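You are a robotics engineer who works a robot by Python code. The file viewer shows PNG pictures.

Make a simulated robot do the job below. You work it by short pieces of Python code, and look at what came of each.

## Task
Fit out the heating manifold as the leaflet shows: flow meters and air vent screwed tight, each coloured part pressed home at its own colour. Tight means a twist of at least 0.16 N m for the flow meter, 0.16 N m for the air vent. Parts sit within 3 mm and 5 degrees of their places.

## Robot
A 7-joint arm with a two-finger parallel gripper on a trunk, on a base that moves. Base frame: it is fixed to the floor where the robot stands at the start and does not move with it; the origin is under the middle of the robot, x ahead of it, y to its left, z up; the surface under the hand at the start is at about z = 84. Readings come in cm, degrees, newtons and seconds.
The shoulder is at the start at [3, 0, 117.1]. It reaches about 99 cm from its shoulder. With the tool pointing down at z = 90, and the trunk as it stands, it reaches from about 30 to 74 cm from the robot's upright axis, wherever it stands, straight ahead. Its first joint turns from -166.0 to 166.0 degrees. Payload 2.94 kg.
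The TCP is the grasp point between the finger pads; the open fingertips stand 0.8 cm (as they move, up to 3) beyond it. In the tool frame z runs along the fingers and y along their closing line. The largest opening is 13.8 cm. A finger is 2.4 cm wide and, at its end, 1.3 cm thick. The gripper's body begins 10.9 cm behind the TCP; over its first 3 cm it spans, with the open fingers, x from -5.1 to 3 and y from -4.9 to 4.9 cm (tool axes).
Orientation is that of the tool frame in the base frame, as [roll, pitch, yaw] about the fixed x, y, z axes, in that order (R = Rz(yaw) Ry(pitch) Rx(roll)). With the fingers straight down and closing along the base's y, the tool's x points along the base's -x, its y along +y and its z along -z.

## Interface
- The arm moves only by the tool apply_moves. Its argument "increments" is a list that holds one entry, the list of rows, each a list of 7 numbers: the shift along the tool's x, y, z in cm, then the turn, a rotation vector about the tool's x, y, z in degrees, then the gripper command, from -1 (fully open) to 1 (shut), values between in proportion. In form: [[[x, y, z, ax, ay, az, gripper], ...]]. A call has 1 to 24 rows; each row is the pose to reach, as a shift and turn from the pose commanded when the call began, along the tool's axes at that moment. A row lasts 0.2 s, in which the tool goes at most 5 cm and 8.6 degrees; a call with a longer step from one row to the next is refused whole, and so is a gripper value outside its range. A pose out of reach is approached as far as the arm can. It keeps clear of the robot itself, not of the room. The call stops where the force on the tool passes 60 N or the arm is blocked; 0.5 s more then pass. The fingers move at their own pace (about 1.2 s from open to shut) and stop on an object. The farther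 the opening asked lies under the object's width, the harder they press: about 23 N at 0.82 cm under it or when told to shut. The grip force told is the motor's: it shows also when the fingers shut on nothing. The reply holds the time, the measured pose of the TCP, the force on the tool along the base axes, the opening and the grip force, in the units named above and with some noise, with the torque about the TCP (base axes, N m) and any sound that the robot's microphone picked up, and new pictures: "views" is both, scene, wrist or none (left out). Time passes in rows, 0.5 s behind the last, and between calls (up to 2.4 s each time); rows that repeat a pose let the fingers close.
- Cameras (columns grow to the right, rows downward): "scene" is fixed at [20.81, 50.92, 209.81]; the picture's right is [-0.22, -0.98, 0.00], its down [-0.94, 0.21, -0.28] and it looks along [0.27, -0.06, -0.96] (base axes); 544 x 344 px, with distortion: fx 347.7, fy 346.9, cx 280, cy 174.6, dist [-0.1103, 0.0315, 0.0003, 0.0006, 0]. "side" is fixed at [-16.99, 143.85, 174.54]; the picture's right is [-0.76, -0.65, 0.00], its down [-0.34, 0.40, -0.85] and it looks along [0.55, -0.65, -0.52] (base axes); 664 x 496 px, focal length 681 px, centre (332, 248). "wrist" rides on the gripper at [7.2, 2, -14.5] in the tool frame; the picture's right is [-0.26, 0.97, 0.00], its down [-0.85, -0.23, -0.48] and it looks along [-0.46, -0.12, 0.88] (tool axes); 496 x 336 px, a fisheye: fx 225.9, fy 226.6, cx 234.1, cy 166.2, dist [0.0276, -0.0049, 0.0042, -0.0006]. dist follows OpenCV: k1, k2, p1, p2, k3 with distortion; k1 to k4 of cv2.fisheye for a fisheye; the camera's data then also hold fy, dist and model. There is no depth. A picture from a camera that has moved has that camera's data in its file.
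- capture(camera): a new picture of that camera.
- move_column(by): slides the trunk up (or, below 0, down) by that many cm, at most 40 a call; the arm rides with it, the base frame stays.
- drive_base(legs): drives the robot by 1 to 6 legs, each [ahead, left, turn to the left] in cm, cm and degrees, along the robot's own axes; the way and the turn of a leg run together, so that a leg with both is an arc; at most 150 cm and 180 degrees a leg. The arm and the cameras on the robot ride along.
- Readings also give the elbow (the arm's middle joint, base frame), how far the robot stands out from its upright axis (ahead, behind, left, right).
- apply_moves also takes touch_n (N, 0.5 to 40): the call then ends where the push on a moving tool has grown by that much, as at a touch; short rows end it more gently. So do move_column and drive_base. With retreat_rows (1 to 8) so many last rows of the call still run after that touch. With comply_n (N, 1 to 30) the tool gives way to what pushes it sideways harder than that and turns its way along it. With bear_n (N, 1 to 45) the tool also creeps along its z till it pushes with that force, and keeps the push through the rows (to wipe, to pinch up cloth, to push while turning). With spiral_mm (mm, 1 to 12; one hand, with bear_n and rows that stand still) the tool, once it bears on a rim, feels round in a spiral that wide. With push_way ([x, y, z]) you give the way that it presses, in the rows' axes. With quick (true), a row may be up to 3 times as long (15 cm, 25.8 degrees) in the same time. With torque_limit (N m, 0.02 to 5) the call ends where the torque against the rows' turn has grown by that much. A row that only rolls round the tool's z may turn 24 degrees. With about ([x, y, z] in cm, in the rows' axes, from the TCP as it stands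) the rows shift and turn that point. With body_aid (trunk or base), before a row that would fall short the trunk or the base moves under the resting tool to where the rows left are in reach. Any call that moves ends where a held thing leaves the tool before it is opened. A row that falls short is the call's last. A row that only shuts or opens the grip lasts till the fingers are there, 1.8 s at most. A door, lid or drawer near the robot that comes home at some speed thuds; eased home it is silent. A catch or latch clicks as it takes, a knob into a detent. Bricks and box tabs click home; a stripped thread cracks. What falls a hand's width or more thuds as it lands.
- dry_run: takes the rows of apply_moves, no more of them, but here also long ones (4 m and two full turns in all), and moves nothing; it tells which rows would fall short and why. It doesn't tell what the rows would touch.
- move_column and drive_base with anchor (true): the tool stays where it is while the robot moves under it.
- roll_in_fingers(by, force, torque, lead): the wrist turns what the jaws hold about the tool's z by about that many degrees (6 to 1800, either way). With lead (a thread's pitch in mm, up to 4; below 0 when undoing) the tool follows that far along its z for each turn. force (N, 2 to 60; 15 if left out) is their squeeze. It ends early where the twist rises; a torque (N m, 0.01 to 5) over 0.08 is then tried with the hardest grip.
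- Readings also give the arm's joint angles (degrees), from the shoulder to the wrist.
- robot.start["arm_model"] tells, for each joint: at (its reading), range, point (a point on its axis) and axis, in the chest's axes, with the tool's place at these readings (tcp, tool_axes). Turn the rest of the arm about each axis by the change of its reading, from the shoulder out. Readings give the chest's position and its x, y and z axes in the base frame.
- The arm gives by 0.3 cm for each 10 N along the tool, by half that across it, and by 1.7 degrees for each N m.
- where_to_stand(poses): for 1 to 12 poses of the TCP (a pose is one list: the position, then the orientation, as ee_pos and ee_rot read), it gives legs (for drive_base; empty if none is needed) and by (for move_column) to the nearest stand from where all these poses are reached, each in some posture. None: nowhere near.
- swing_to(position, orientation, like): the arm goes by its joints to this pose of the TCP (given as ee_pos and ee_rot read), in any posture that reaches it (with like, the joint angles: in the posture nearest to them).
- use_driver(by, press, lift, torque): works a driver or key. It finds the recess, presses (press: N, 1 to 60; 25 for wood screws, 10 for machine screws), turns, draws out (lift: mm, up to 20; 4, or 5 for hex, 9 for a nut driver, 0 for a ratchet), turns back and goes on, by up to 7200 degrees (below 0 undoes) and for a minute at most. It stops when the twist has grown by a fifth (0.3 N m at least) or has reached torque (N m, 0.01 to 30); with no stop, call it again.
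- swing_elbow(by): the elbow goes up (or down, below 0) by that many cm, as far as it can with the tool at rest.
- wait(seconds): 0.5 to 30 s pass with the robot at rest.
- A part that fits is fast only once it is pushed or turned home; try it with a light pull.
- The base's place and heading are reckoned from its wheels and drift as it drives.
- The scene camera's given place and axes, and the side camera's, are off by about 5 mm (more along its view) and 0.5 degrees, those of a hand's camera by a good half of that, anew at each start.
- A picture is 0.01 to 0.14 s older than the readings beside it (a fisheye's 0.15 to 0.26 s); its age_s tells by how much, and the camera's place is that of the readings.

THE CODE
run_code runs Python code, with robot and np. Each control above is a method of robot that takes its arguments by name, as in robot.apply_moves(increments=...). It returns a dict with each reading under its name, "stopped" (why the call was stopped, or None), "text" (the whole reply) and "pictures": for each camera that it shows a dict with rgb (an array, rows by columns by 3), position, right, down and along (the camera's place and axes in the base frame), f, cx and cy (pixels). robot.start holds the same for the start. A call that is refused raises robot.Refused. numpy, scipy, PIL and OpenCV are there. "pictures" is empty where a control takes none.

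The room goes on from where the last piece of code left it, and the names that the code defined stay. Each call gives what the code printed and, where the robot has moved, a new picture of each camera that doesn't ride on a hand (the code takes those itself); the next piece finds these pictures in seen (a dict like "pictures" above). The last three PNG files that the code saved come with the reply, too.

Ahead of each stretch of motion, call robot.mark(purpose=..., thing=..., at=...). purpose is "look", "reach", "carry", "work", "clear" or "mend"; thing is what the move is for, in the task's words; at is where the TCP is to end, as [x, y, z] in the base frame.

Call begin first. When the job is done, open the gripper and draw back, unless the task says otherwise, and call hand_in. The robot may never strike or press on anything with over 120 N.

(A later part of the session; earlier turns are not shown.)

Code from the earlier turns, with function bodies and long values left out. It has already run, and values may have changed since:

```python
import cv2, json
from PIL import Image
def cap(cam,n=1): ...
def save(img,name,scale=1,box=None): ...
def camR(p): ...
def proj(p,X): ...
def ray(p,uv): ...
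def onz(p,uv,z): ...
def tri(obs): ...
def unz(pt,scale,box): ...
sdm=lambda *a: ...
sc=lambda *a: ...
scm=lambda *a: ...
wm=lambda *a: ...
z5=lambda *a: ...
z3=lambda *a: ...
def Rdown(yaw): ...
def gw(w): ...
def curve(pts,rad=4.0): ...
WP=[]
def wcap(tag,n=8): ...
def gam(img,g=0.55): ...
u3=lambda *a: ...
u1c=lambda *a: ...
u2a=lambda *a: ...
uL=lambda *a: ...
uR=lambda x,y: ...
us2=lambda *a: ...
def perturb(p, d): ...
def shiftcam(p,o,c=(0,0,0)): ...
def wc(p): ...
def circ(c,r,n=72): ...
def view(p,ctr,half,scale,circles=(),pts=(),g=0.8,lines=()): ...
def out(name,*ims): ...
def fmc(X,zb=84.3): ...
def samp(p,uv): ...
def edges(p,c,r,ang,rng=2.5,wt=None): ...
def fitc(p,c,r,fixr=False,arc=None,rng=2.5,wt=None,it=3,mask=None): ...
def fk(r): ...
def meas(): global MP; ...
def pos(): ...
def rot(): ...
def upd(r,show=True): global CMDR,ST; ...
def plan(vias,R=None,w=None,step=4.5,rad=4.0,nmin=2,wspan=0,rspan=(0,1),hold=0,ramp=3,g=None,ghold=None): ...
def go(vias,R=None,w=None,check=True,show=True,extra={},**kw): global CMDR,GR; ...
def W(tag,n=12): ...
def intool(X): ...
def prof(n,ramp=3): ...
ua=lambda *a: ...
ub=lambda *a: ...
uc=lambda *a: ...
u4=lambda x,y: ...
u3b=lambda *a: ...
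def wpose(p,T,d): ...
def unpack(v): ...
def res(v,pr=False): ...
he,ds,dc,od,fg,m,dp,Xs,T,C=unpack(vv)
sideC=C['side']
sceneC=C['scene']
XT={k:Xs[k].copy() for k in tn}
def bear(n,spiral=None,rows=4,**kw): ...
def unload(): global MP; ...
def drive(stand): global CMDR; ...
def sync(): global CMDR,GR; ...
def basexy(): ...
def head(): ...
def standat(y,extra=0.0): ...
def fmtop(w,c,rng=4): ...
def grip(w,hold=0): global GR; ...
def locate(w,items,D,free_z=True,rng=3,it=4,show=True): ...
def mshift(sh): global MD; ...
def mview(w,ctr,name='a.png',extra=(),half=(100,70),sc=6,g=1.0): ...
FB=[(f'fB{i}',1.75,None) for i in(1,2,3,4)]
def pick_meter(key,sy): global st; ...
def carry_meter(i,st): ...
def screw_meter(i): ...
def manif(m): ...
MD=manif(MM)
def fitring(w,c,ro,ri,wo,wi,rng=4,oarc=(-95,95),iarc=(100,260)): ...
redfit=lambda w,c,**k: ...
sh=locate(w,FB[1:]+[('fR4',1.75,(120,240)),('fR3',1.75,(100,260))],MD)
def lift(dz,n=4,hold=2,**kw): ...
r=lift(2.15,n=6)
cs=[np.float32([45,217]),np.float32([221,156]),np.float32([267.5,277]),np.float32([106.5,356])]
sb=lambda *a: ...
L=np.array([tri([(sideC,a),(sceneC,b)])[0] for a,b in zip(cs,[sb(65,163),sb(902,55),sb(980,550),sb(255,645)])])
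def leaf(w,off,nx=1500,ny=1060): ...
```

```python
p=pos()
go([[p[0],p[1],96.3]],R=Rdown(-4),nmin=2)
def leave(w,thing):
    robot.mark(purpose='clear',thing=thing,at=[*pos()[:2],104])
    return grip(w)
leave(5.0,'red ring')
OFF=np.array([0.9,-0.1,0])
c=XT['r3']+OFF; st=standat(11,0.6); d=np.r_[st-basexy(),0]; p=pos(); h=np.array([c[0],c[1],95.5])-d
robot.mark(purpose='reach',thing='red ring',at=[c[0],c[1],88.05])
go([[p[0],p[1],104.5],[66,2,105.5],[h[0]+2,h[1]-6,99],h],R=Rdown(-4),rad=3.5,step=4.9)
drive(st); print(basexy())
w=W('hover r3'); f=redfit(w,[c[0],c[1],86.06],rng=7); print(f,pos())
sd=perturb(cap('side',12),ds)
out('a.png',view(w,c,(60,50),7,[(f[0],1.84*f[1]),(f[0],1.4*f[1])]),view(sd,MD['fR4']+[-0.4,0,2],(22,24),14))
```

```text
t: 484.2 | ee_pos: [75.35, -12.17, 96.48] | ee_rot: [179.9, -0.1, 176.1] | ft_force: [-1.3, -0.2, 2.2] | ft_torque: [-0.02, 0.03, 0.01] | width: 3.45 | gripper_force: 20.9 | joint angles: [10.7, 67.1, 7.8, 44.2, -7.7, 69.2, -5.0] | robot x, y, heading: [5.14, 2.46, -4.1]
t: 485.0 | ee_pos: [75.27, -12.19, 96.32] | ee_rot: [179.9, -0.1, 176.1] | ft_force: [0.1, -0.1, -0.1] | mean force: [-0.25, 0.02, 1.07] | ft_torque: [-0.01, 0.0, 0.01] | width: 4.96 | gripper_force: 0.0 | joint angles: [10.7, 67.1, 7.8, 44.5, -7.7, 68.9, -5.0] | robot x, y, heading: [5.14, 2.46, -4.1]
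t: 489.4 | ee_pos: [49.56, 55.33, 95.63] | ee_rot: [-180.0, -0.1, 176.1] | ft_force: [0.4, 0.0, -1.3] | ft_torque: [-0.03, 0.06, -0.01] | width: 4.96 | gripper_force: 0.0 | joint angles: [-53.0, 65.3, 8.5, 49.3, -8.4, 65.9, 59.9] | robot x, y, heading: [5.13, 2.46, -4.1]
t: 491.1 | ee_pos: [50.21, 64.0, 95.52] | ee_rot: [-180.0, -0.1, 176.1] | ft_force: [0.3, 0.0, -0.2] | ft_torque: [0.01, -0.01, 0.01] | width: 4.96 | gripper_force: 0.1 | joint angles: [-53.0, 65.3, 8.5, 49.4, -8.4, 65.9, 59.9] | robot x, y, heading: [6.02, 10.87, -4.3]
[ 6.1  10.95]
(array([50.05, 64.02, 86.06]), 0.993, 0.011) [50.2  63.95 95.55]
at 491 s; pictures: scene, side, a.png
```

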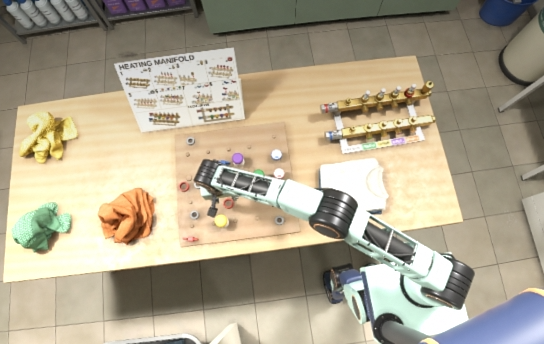

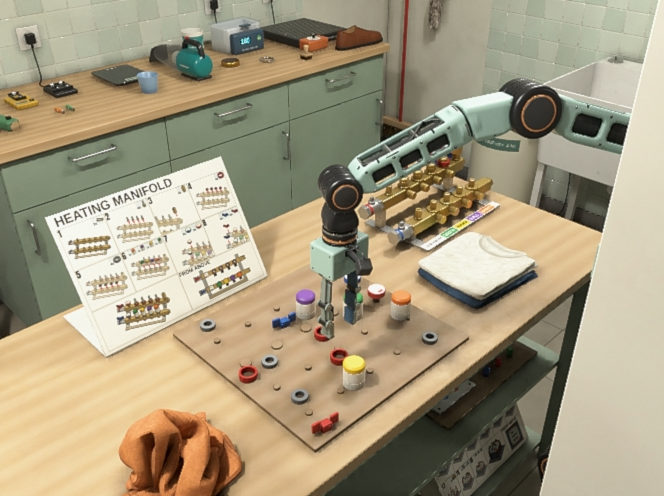

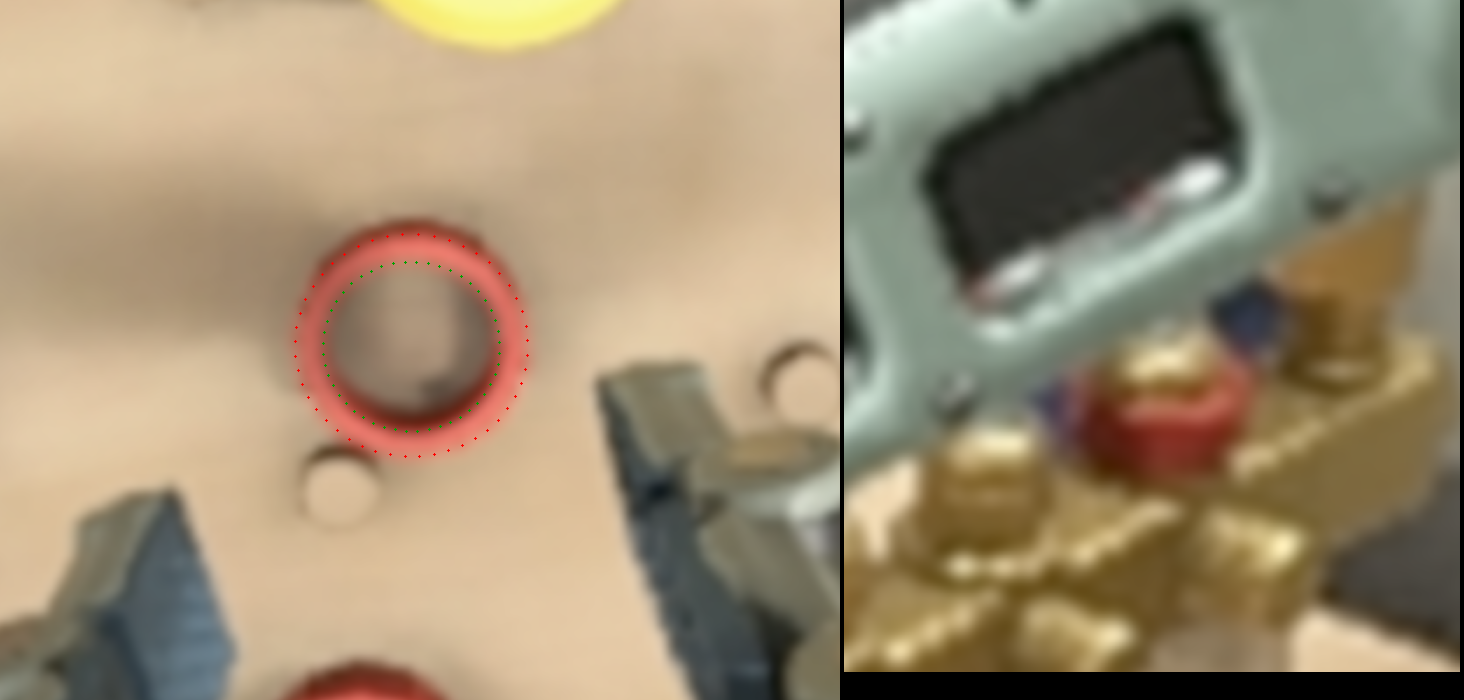

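```python
def grab_ring(c,fit,z,wg,R=None,tol=0.13):
    R=R or Rdown(-4)
    go([[c[0],c[1],z+4],[c[0],c[1],z]],R=R,step=1.6,rad=1.5)
    w=W('at ring'); f=fit(w,c); o=intool(f[0]); print(f,o)
    im=view(w,c,(50,45),6,[(f[0],1.84*f[1])])
    if abs(o[0])>tol or abs(o[1])>0.25: go([[f[0][0],f[0][1],z]],R=R,nmin=1,ghold=wg)
    else: grip(wg)
    return im
def red_over(i,st=None):
    tg=MD[f'tR{i}']; p=pos()
    robot.mark(purpose='carry',thing='red ring',at=[tg[0],tg[1],96.45])
    if st is None:
        go([[p[0],p[1],96],[p[0]+5,p[1]-20,104],[tg[0]-3,tg[1]+2,106],[tg[0],tg[1],105.6],[tg[0],tg[1],104.2]],R=Rdown(-4),rad=5,step=4.9)
    else:
        d=np.r_[st-basexy(),0]
        go([[p[0],p[1],96],[p[0]+5,p[1]-20,104],np.array([tg[0],tg[1],105.5])-d],R=Rdown(-4),rad=5,step=4.9); drive(st)
    w=W('ring over'); f=redfit(w,pos()-[0,0,2.0],oarc=(-60,60),iarc=(110,250)); print(f,intool(f[0]))
    it=FB+[(f'fR{j}',1.75,(100,260)) for j in range(max(1,i-1),i+1)]
    sh=locate(w,it,MD,rng=4); mshift(sh); tg=MD[f'tR{i}']; print(pos(),tg)
    im1=view(w,MD[f'fR{i}'],(55,60),6,[(tg,.78),(MD[f'fR{i}'],1.75),(f[0],1.84*f[1])])
    if abs(sh[2])>0.5 or np.hypot(*sh[:2])>0.9: return False,im1
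    go([[*tg[:2],102.5],[*tg[:2],99.5]],R=Rdown(-4),step=1.4,rad=1)
    w=W('ring round'); t=fmtop(w,tg); sh=locate(w,it,MD); mshift(sh); print(t,intool(t[0]),pos(),MD[f'tR{i}'])
    return True,np.hstack([im1,view(w,pos()-[0,0,2],(55,60),6,[(pos()-[0,0,2],1.84),t[:2],(MD[f'fR{i}'],1.75)],g=.7)])
im=grab_ring(f[0],redfit,88.08,2.5)
ok,im2=red_over(3); print(ok); out('a.png',im,im2)
```

```text
t: 493.0 | ee_pos: [50.04, 64.14, 88.08] | ee_rot: [-180.0, -0.1, 176.1] | ft_force: [0.0, 0.3, 0.2] | ft_torque: [0.0, -0.01, -0.02] | width: 4.96 | gripper_force: 0.1 | joint angles: [-53.5, 72.3, 7.8, 48.0, -8.6, 60.3, 60.0] | robot x, y, heading: [6.02, 10.9, -4.3]
(array([50.12, 64.06, 86.06]), 0.998, 0.015) [-0.08 -0.01  1.98]
t: 493.8 | ee_pos: [50.05, 64.14, 88.09] | ee_rot: [-180.0, -0.1, 176.1] | ft_force: [0.3, -0.3, 0.4] | mean force: [0.08, 0.06, 0.06] | ft_torque: [-0.01, 0.04, -0.03] | width: 3.55 | gripper_force: 22.6 | joint angles: [-53.5, 72.3, 7.8, 48.0, -8.6, 60.3, 60.0] | robot x, y, heading: [6.02, 10.9, -4.3]
t: 498.2 | ee_pos: [75.63, -6.23, 104.28] | ee_rot: [-180.0, -0.1, 176.1] | ft_force: [-1.0, 0.8, 0.0] | ft_torque: [0.0, -0.01, 0.03] | width: 3.55 | gripper_force: 23.0 | joint angles: [11.4, 63.1, 3.8, 38.7, -3.5, 78.3, -9.1] | robot x, y, heading: [6.02, 10.9, -4.3]
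(array([ 75.58,  -6.27, 102.29]), 0.979, 0.021) [-0.01 -0.03  2.  ]
shift [ 0.1  -0.06 -0.14] dr 0.007 n 219 med 0.032
[ 75.58  -6.24 104.29] [75.62 -6.28 99.3 ]
t: 499.8 | ee_pos: [75.7, -6.31, 99.56] | ee_rot: [-180.0, 0.0, 176.1] | ft_force: [1.0, -0.2, 0.9] | ft_torque: [-0.02, 0.0, 0.01] | width: 3.55 | gripper_force: 22.8 | joint angles: [11.4, 65.7, 3.6, 41.4, -3.5, 73.0, -9.0] | robot x, y, heading: [6.02, 10.9, -4.3]
shift [-0.03 -0.02  0.18] dr 0.011 n 200 med 0.032
(array([75.51, -6.26, 99.3 ]), 0.822, 0.009) [ 0.13 -0.01  0.24] [75.64 -6.25 99.54] [75.59 -6.29 99.3 ]
True
at 500 s; pictures: scene, side, a.png
```

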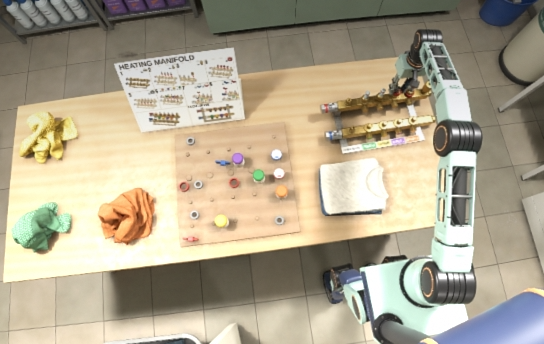

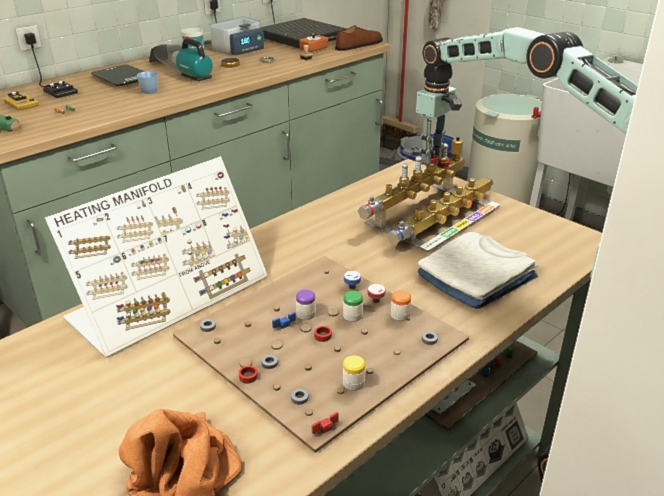

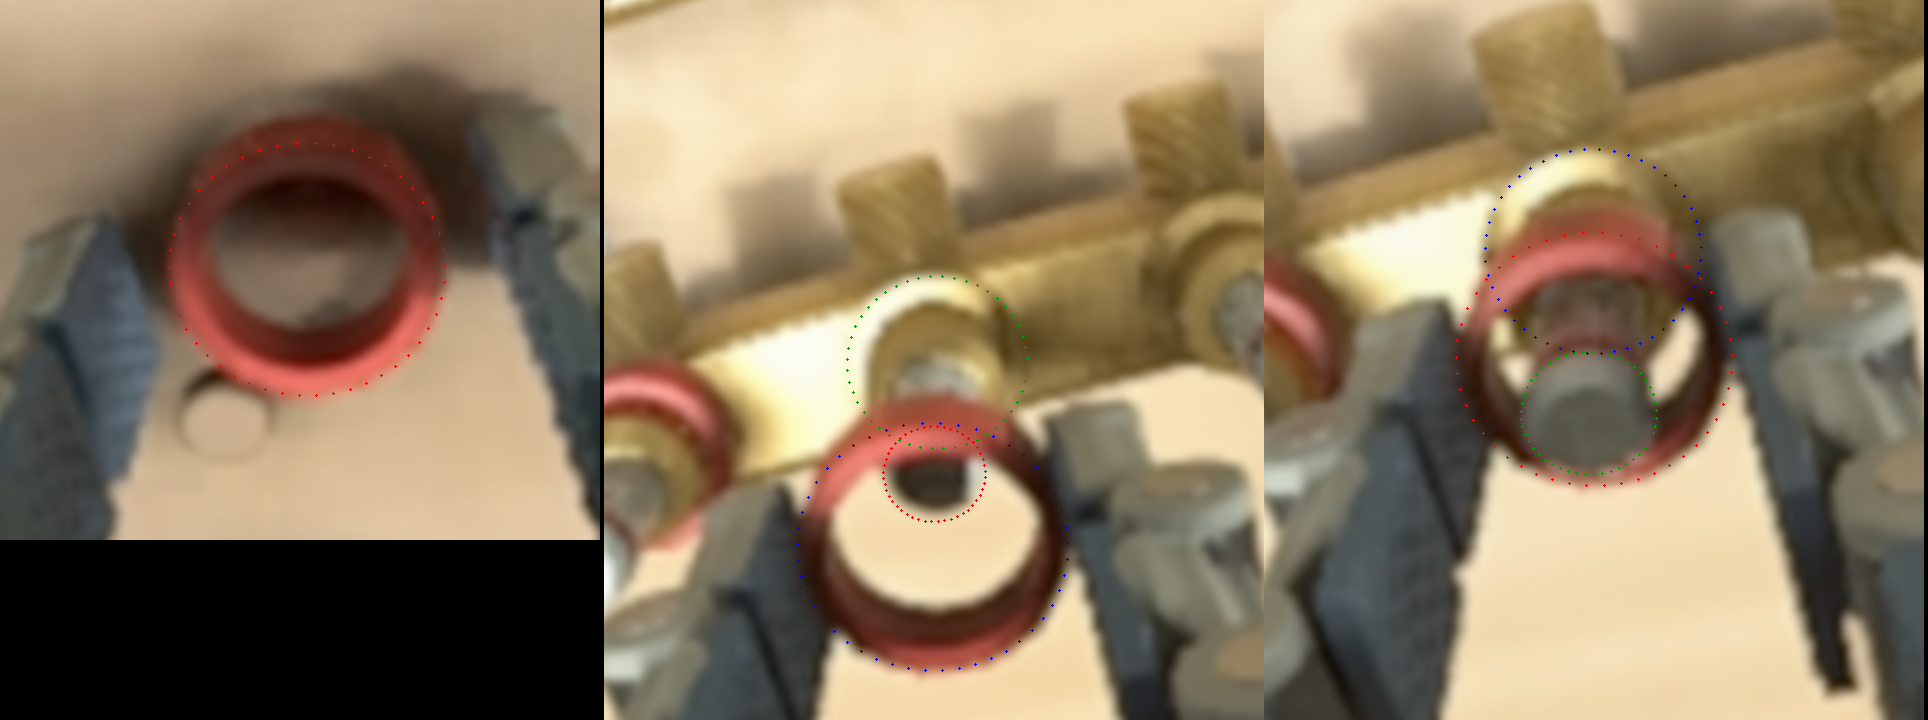

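```python
def red_seat(i):
    c=MD[f'fR{i}'][:2]
    r=go([[*c,99.0],[*c,96.0]],R=Rdown(-4),step=0.6,rad=0.3,extra=dict(touch_n=12)); print(pos())
    w=W('ring on'); im=view(w,pos()-[0,0,2],(55,50),6,[(pos()-[0,0,2],1.84),(MD[f'fR{i}'],1.75)],g=.7)
    return pos()[2]<96.65 and r['ft_force'][2]>2, im
def to_tray(c,z,w,st=None,R=None,zup=104.5,via=None):
    R=R or Rdown(-4); p=pos(); d=np.zeros(3) if st is None else np.r_[st-basexy(),0]; h=np.array([c[0],c[1],z])-d
    v=[[p[0],p[1],zup],via or [p[0]-7,p[1]+13,zup+0.5],[h[0]+1,h[1]-5,z+3],h]
    go(v,R=R,w=w,rad=3.5,step=4.9,rspan=(0.08,1),wspan=0.12)
    if st is not None: drive(st); print(basexy())
ok,im=red_seat(3); print(ok)
if ok:
    leave(5.0,'red ring'); OFF=np.array([0.8,-0.2,0]); c=XT['r2']+OFF
    robot.mark(purpose='reach',thing='red ring',at=[c[0],c[1],88.08])
    to_tray(c,94.5,5.0)
    w=W('hover r2'); f=redfit(w,[c[0],c[1],86.06],rng=7); print(f,pos())
    out('a.png',im,view(w,c,(60,50),6,[(f[0],1.84*f[1]),(f[0],1.4*f[1])]))
else: out('a.png',im)
```

```text
t: 502.0 | ee_pos: [75.55, -6.12, 96.62] | ee_rot: [-179.9, 0.1, 176.0] | ft_force: [-1.3, 0.8, 12.1] | ft_torque: [0.05, 0.04, -0.03] | width: 3.55 | gripper_force: 23.1 | joint angles: [11.5, 67.8, 3.5, 42.3, -3.5, 69.9, -9.1] | robot x, y, heading: [6.02, 10.9, -4.3]
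[75.49 -6.29 96.6 ]
True
t: 503.0 | ee_pos: [75.66, -6.24, 96.49] | ee_rot: [-179.9, 0.0, 176.0] | ft_force: [0.1, 0.6, -0.3] | mean force: [-0.13, -0.1, 1.08] | ft_torque: [-0.02, 0.01, 0.02] | width: 4.94 | gripper_force: 0.1 | joint angles: [11.5, 67.9, 3.5, 42.1, -3.5, 70.0, -9.1] | robot x, y, heading: [6.02, 10.9, -4.3]
t: 507.2 | ee_pos: [57.24, 60.6, 94.0] | ee_rot: [-179.8, 0.0, 176.0] | ft_force: [0.5, -0.9, -0.3] | ft_torque: [-0.01, 0.01, -0.02] | width: 4.94 | gripper_force: 0.1 | joint angles: [-48.9, 72.3, 4.1, 37.5, -4.3, 70.5, 51.5] | robot x, y, heading: [6.02, 10.9, -4.3]
(array([57.22, 60.91, 86.06]), 0.989, 0.011) [57.18 60.58 93.99]
at 507 s; pictures: scene, side, a.png
```

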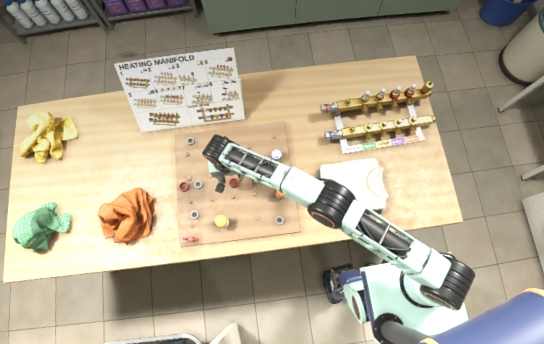

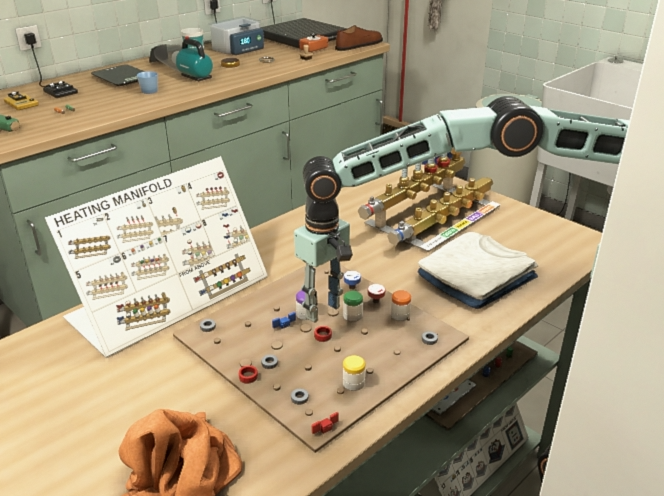

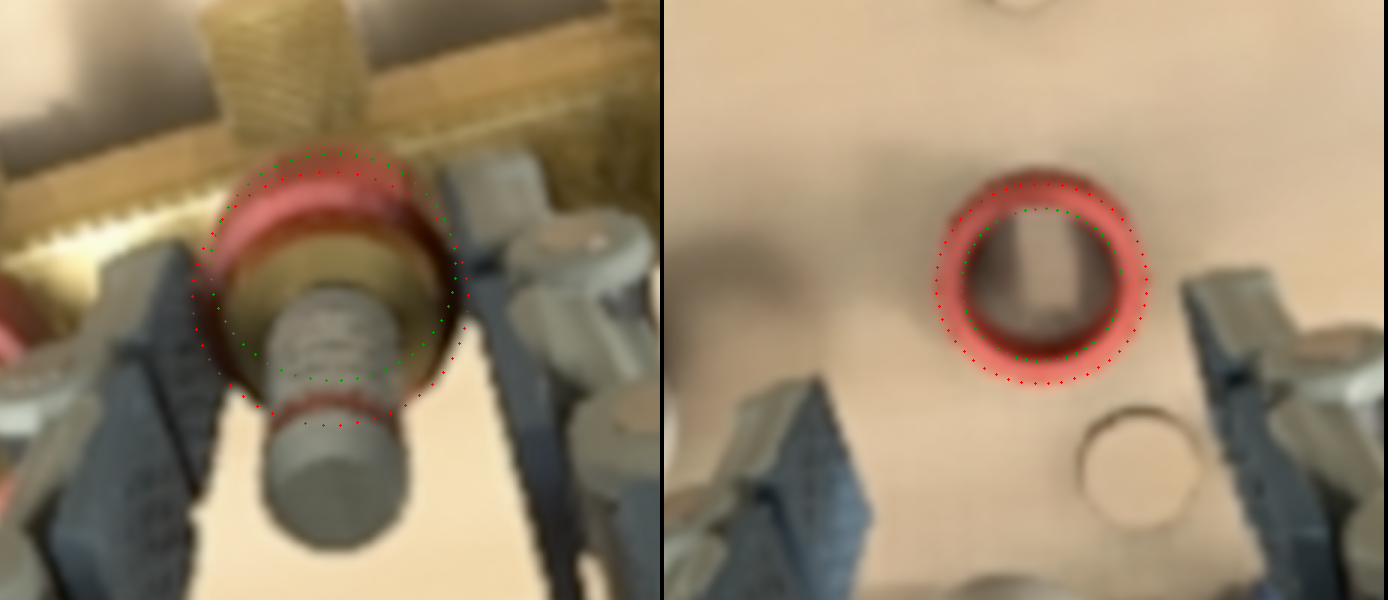

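```python
im=grab_ring(f[0]-[0,0.1,0],redfit,88.08,2.5)
ok,im2=red_over(2); print(ok); out('a.png',im,im2)
```

```text
t: 509.1 | ee_pos: [57.27, 60.81, 88.03] | ee_rot: [-179.9, 0.0, 176.0] | ft_force: [-0.3, 0.6, 0.4] | ft_torque: [-0.01, 0.0, 0.01] | width: 4.94 | gripper_force: 0.0 | joint angles: [-49.1, 78.9, 4.0, 34.0, -4.3, 67.2, 51.4] | robot x, y, heading: [6.02, 10.9, -4.3]
(array([57.35, 60.64, 86.06]), 0.996, 0.015) [-0.05 -0.13  1.92]
t: 509.9 | ee_pos: [57.26, 60.81, 88.04] | ee_rot: [-179.9, 0.0, 176.0] | ft_force: [-0.7, 0.3, -0.4] | mean force: [0.01, -0.02, -0.06] | ft_torque: [0.01, 0.0, -0.02] | width: 3.58 | gripper_force: 22.8 | joint angles: [-49.1, 78.8, 4.0, 34.1, -4.3, 67.2, 51.4] | robot x, y, heading: [6.02, 10.9, -4.3]
t: 514.1 | ee_pos: [75.97, -0.26, 104.4] | ee_rot: [-179.9, 0.1, 176.0] | ft_force: [1.0, 0.4, -0.3] | ft_torque: [-0.02, -0.02, -0.02] | width: 3.58 | gripper_force: 23.1 | joint angles: [5.8, 60.3, 1.7, 44.1, -1.6, 75.6, -4.7] | robot x, y, heading: [6.02, 10.9, -4.3]
(array([ 76.02,  -0.3 , 102.39]), 1.0, 0.035) [-0.05 -0.01  2.  ]
shift [ 0.   -0.    0.31] dr 0.009 n 233 med 0.037
[ 75.96  -0.28 104.39] [75.88 -0.3  99.3 ]
t: 515.7 | ee_pos: [75.82, -0.3, 99.45] | ee_rot: [-179.9, 0.0, 176.0] | ft_force: [-0.2, -0.1, -0.3] | ft_torque: [0.01, 0.01, 0.01] | width: 3.58 | gripper_force: 22.6 | joint angles: [5.9, 62.9, 1.6, 47.3, -1.6, 69.8, -4.7] | robot x, y, heading: [6.02, 10.9, -4.3]
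shift [-0.01  0.15  0.18] dr 0.007 n 224 med 0.03
(array([75.78, -0.15, 99.3 ]), 0.811, 0.009) [0.08 0.1  0.1 ] [75.85 -0.25 99.4 ] [75.86 -0.15 99.3 ]
True
at 516 s; pictures: scene, side, a.png
```

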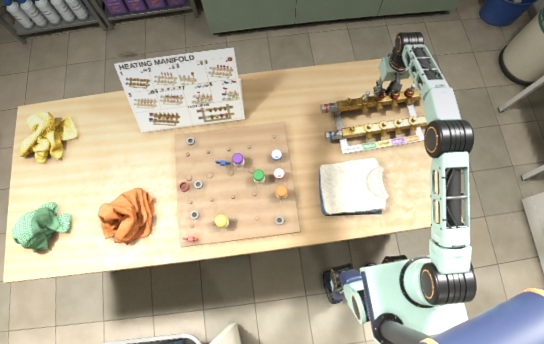

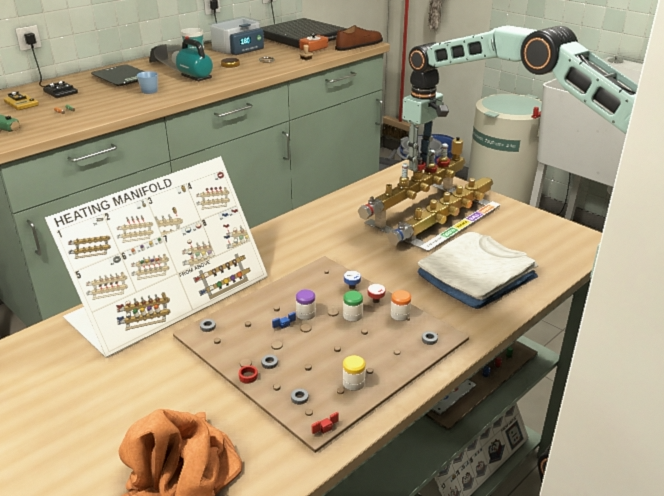

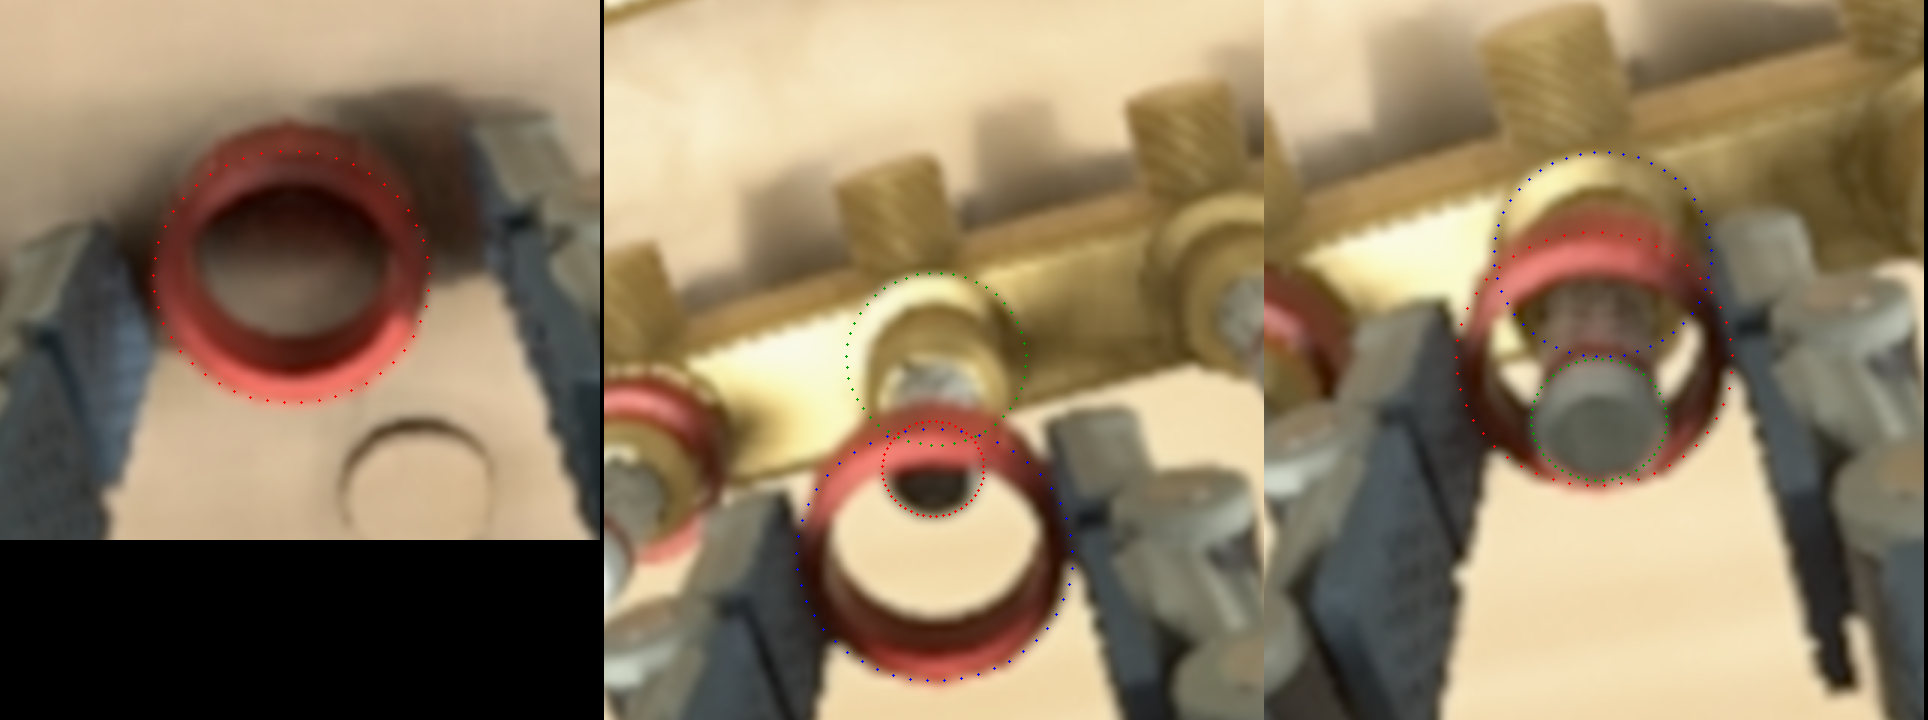

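```python
ok,im=red_seat(2); print(ok)
if ok:
    leave(5.0,'red ring'); unload(); OFF=np.array([0.75,-0.2,0]); c=XT['r1']+OFF
    robot.mark(purpose='reach',thing='red ring',at=[c[0],c[1],88.08])
    to_tray(c,95.8,5.0,st=standat(34,0.6),R=Rdown(-60))
    w=W('hover r1'); f=redfit(w,[c[0],c[1],86.06],rng=8); print(f,pos())
    out('a.png',im,view(w,c,(80,60),6,[(f[0],1.84*f[1]),(f[0],1.4*f[1])]))
else: out('a.png',im)
```

```text
t: 518.0 | ee_pos: [75.98, -0.12, 96.42] | ee_rot: [-179.9, 0.1, 176.0] | ft_force: [-0.3, 0.4, 9.2] | ft_torque: [0.04, 0.06, 0.01] | width: 3.58 | gripper_force: 23.1 | joint angles: [5.8, 65.0, 1.6, 48.0, -1.6, 66.9, -4.6] | robot x, y, heading: [6.02, 10.9, -4.3]
[75.89 -0.19 96.43]
True
t: 519.3 | ee_pos: [75.78, -0.13, 96.38] | ee_rot: [-179.9, 0.0, 176.0] | ft_force: [-0.2, -0.2, 0.5] | mean force: [-0.04, -0.42, 1.17] | ft_torque: [-0.01, -0.02, -0.01] | width: 5.0 | gripper_force: 0.1 | joint angles: [5.8, 65.1, 1.6, 47.9, -1.6, 67.0, -4.6] | robot x, y, heading: [6.02, 10.9, -4.3]
t: 523.4 | ee_pos: [58.17, 56.34, 95.43] | ee_rot: [179.9, 0.2, 119.9] | ft_force: [-0.1, 0.0, -0.8] | ft_torque: [0.01, -0.01, 0.02] | width: 5.0 | gripper_force: 0.0 | joint angles: [-50.8, 64.5, -8.6, 51.2, 8.3, 64.8, 99.5] | robot x, y, heading: [6.02, 10.9, -4.3]
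t: 526.0 | ee_pos: [60.04, 79.12, 95.33] | ee_rot: [-180.0, 0.2, 119.8] | ft_force: [0.2, 0.4, 0.7] | ft_torque: [-0.02, -0.02, -0.01] | width: 5.0 | gripper_force: 0.0 | joint angles: [-50.8, 64.5, -8.5, 51.2, 8.3, 64.8, 99.5] | robot x, y, heading: [8.42, 33.79, -3.8]
[ 8.02 33.85]
(array([60.11, 79.02, 86.06]), 0.992, 0.011) [60.04 79.16 95.34]
at 526 s; pictures: scene, side, a.png
```

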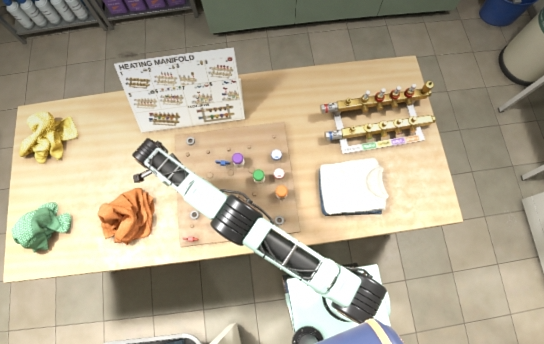

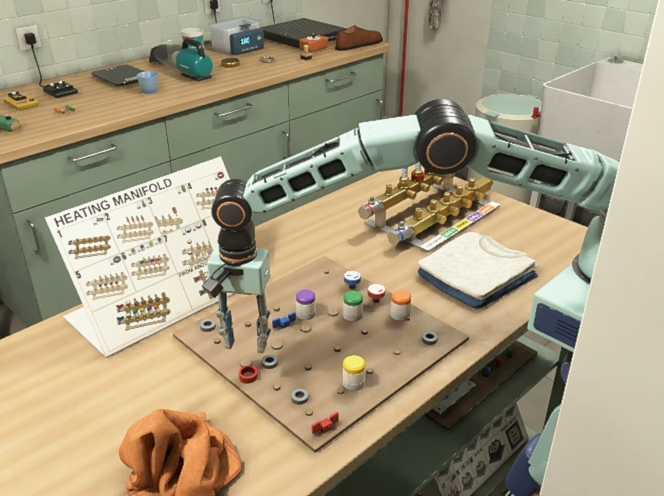

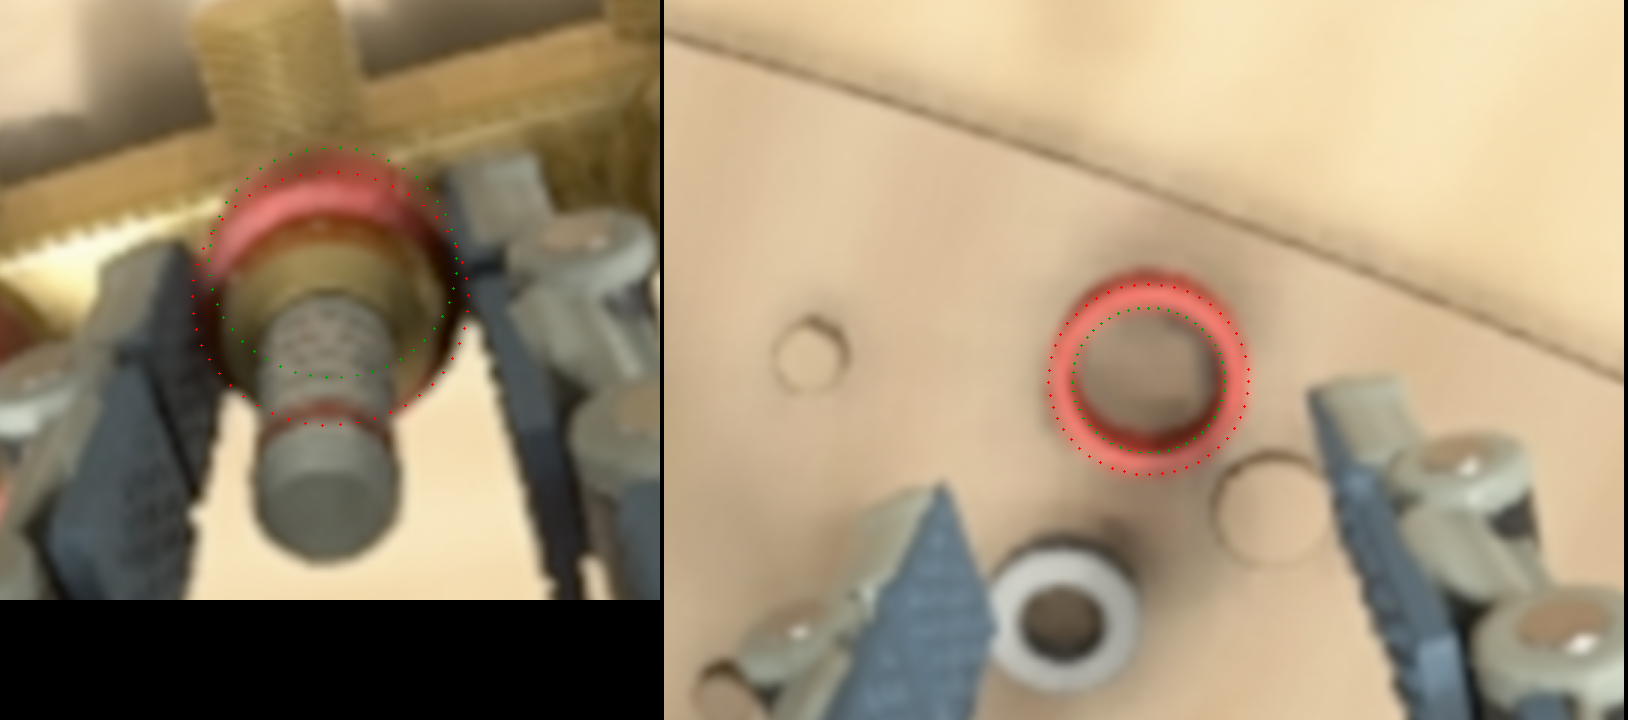

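```python
wh=w
im=grab_ring(f[0],redfit,88.08,2.5,R=Rdown(-60)); wl=wc(WP[-1])
g=XT['g2']+[0.8,-0.5,0]
for ww in (wh,wl):
    for z in (85.5,85.8):
        print(z,fitc(ww,[*g[:2],z],1.65,arc=(-80,80),rng=5,wt=[1,0,-1]),fitc(ww,[*g[:2],z],0.85,rng=3,wt=[1,1,1]))
ok,im2=red_over(1,st=standat(27,0.6)); print(ok); out('a.png',im,im2)
out('b.png',view(wh,g,(25,25),12),view(wl,g,(25,25),12))
```

```text
t: 527.8 | ee_pos: [60.18, 79.1, 88.02] | ee_rot: [-180.0, 0.2, 119.8] | ft_force: [-0.1, -0.4, 0.4] | ft_torque: [-0.02, 0.0, 0.0] | width: 5.0 | gripper_force: 0.1 | joint angles: [-50.3, 71.5, -8.1, 49.8, 8.8, 59.3, 99.2] | robot x, y, heading: [8.42, 33.81, -3.8]
(array([60.13, 79.17, 86.06]), 0.993, 0.008) [0.09 0.02 1.98]
t: 528.5 | ee_pos: [60.18, 79.1, 88.02] | ee_rot: [-180.0, 0.2, 119.8] | ft_force: [0.0, 0.0, 0.4] | mean force: [-0.06, -0.29, -0.06] | ft_torque: [-0.01, 0.0, 0.02] | width: 3.56 | gripper_force: 22.6 | joint angles: [-50.3, 71.5, -8.1, 49.8, 8.8, 59.2, 99.2] | robot x, y, heading: [8.42, 33.81, -3.8]
85.5 (array([59.74, 73.45, 85.5 ]), 1.631, 0.001) (array([59.75, 73.45, 85.5 ]), 0.9, 0.011)
85.8 (array([59.72, 73.61, 85.8 ]), 1.61, 0.001) (array([59.73, 73.61, 85.8 ]), 0.889, 0.012)
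85.5 (array([59.77, 73.52, 85.5 ]), 1.601, 0.011) (array([59.76, 73.57, 85.5 ]), 0.911, 0.009)
85.8 (array([59.75, 73.75, 85.8 ]), 1.574, 0.01) (array([59.74, 73.8 , 85.8 ]), 0.896, 0.009)
t: 532.7 | ee_pos: [76.56, 12.89, 105.78] | ee_rot: [-180.0, 0.2, 175.7] | ft_force: [-0.7, 0.6, -0.1] | ft_torque: [0.04, -0.06, 0.0] | width: 3.56 | gripper_force: 22.1 | joint angles: [13.6, 62.9, 0.2, 36.7, -0.2, 80.3, -13.4] | robot x, y, heading: [8.42, 33.81, -3.8]
t: 533.8 | ee_pos: [75.93, 5.48, 105.82] | ee_rot: [179.9, 0.3, 175.6] | ft_force: [0.0, -0.9, 0.4] | ft_torque: [0.04, -0.03, 0.02] | width: 3.56 | gripper_force: 22.3 | joint angles: [13.7, 62.8, 0.2, 36.8, -0.2, 80.2, -13.5] | robot x, y, heading: [7.6, 26.85, -4.3]
(array([ 75.84,   5.49, 103.8 ]), 0.989, 0.021) [0.1  0.02 2.  ]
shift [ 0.05 -0.08 -0.24] dr -0.094 n 165 med 0.07
[ 75.93   5.46 105.8 ] [76.19  5.76 99.3 ]
t: 535.5 | ee_pos: [76.13, 6.06, 99.55] | ee_rot: [-180.0, 0.2, 175.6] | ft_force: [-0.1, -0.8, 0.6] | ft_torque: [-0.03, 0.0, 0.0] | width: 3.56 | gripper_force: 22.0 | joint angles: [13.3, 66.1, 0.1, 40.7, -0.2, 73.1, -13.1] | robot x, y, heading: [7.6, 26.9, -4.3]
shift [-0.18 -0.12 -0.31] dr 0.029 n 211 med 0.054
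(array([75.94,  5.63, 99.3 ]), 0.794, 0.015) [ 0.16 -0.4   0.21] [76.13  6.01 99.51] [76.01  5.64 99.3 ]
True
at 536 s; pictures: scene, side, a.png, b.png
```

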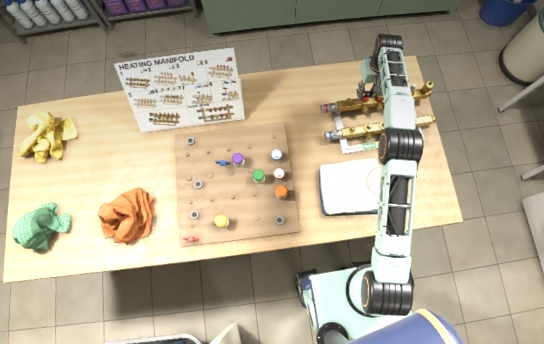

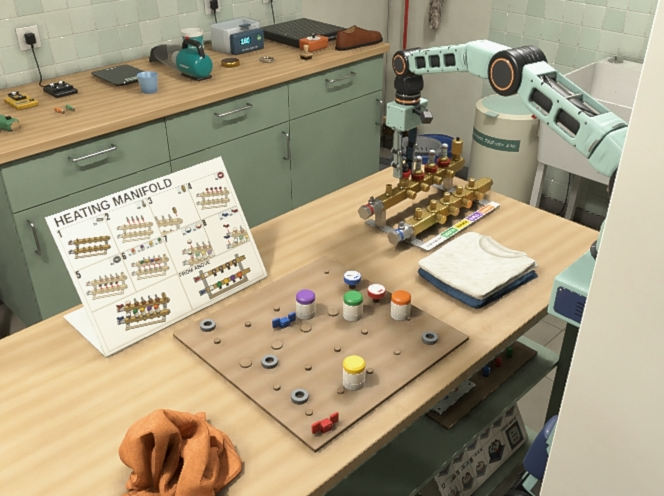

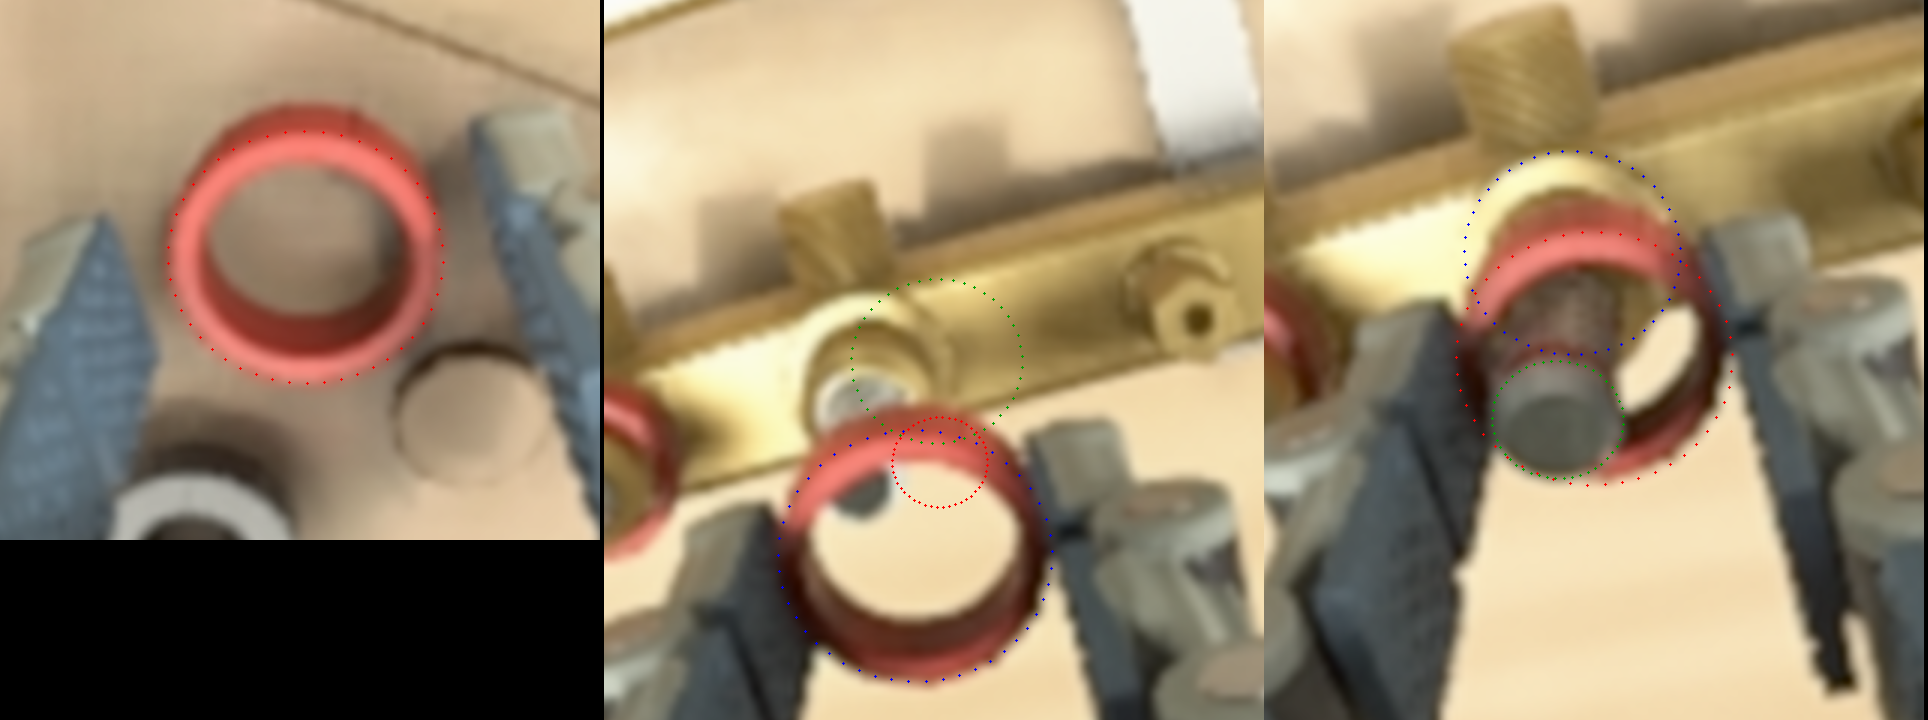

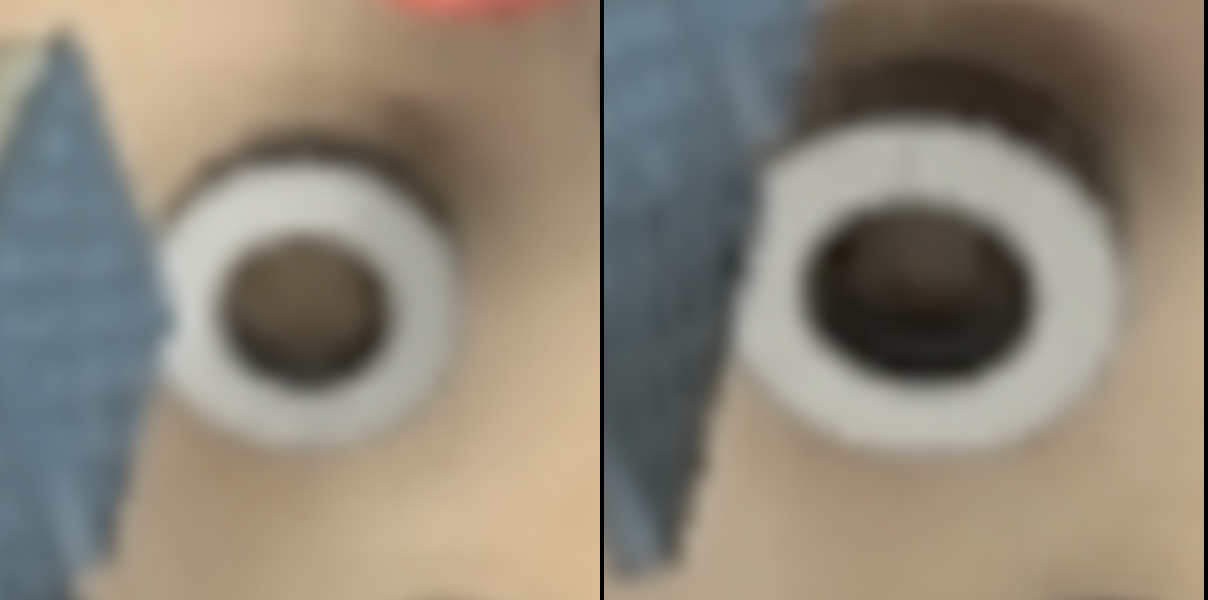

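```python
w=wc(WP[-1]); sh=locate(w,FB[:3]+[('fR1',1.75,(100,260)),('wR',.31,None),('wB',.31,None)],MD,rng=2); mshift(sh); print(MD['fR1'],fmtop(w,MD['tR1']),fitc(w,MD['wR'],.31,wt=[1,1,1]),MD['wR'])
drive0=drive
def drive(st):
    r=drive0(st)
    upd(robot.wait(seconds=0.5),False)
    return r
c=MD['fR1'][:2]+[0.08,-0.02]
r=go([[*c,99.2],[*c,96.0]],R=Rdown(-4),step=0.55,rad=0.15,extra=dict(touch_n=12)); print(pos())
w=W('ring on'); out('a.png',view(w,pos()-[0,0,2],(55,50),7,[(pos()-[0,0,2],1.84),(MD['fR1'],1.75)],g=.7))
```

```text
shift [ 0.04 -0.09  0.03] dr 0.01 n 257 med 0.039
[76.05  5.55 93.24] (array([75.94,  5.63, 99.3 ]), 0.794, 0.014) (array([76.36, 12.01, 95.61]), 0.307, 0.008) [76.34 12.05 95.61]
t: 537.9 | ee_pos: [76.2, 5.43, 96.59] | ee_rot: [-179.9, 0.3, 175.7] | ft_force: [-1.6, 1.0, 8.9] | ft_torque: [0.07, 0.11, -0.01] | width: 3.56 | gripper_force: 21.8 | joint angles: [13.8, 69.0, 0.2, 39.9, -0.2, 70.9, -13.6] | robot x, y, heading: [7.6, 26.9, -4.3]
[76.23  5.36 96.53]
at 538 s; pictures: scene, side, a.png
```

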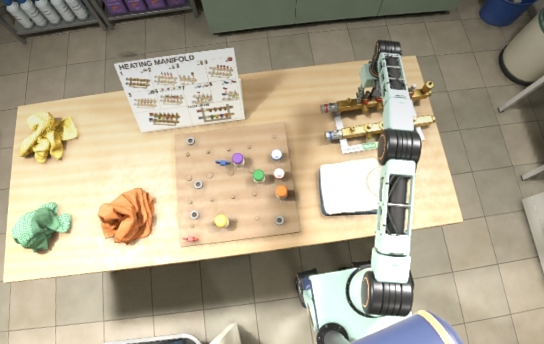

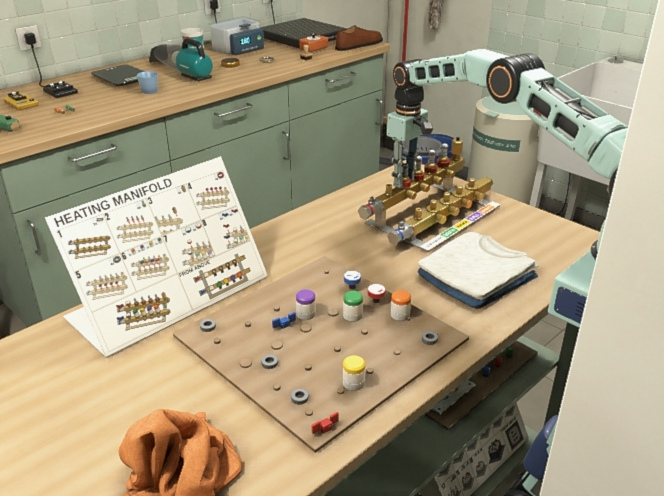

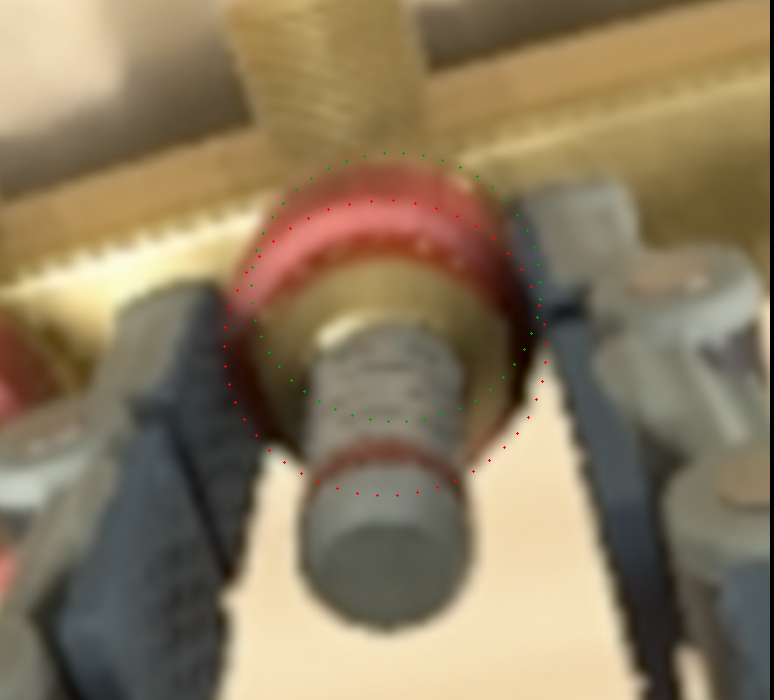

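```python
leave(4.7,'red ring'); unload()
greyfit=lambda w,c,**k: fitring(w,c,1.61,0.895,[1,0,-1],[1,1,1],**{**dict(oarc=(-80,80),iarc=(0,355)),**k})
c=np.array([59.75,73.55,85.62])
robot.mark(purpose='reach',thing='grey ring',at=[c[0],c[1],87.95])
to_tray(c,94.3,4.7)
w=W('hover g2'); f=greyfit(w,c,rng=5); print(f,pos())
out('a.png',view(w,c,(60,50),7,[(f[0],1.61*f[1]),(f[0],.895*f[1])]))
```

```text
t: 538.9 | ee_pos: [76.35, 5.49, 96.53] | ee_rot: [-179.9, 0.2, 175.7] | ft_force: [0.3, 0.9, -0.5] | mean force: [0.16, -0.07, 0.61] | ft_torque: [0.01, 0.02, 0.01] | width: 4.68 | gripper_force: 0.0 | joint angles: [13.7, 69.1, 0.1, 39.6, -0.2, 71.0, -13.5] | robot x, y, heading: [7.6, 26.9, -4.3]
t: 543.2 | ee_pos: [59.96, 73.58, 93.71] | ee_rot: [-179.8, 0.2, 175.7] | ft_force: [0.1, 0.2, 0.6] | ft_torque: [0.04, 0.01, -0.02] | width: 4.68 | gripper_force: 0.1 | joint angles: [-47.3, 68.6, 1.5, 45.4, -1.8, 66.1, 48.6] | robot x, y, heading: [7.6, 26.9, -4.3]
(array([59.87, 73.74, 85.62]), 1.007, 0.011) [59.98 73.53 93.61]
at 543 s; pictures: scene, side, a.png
```

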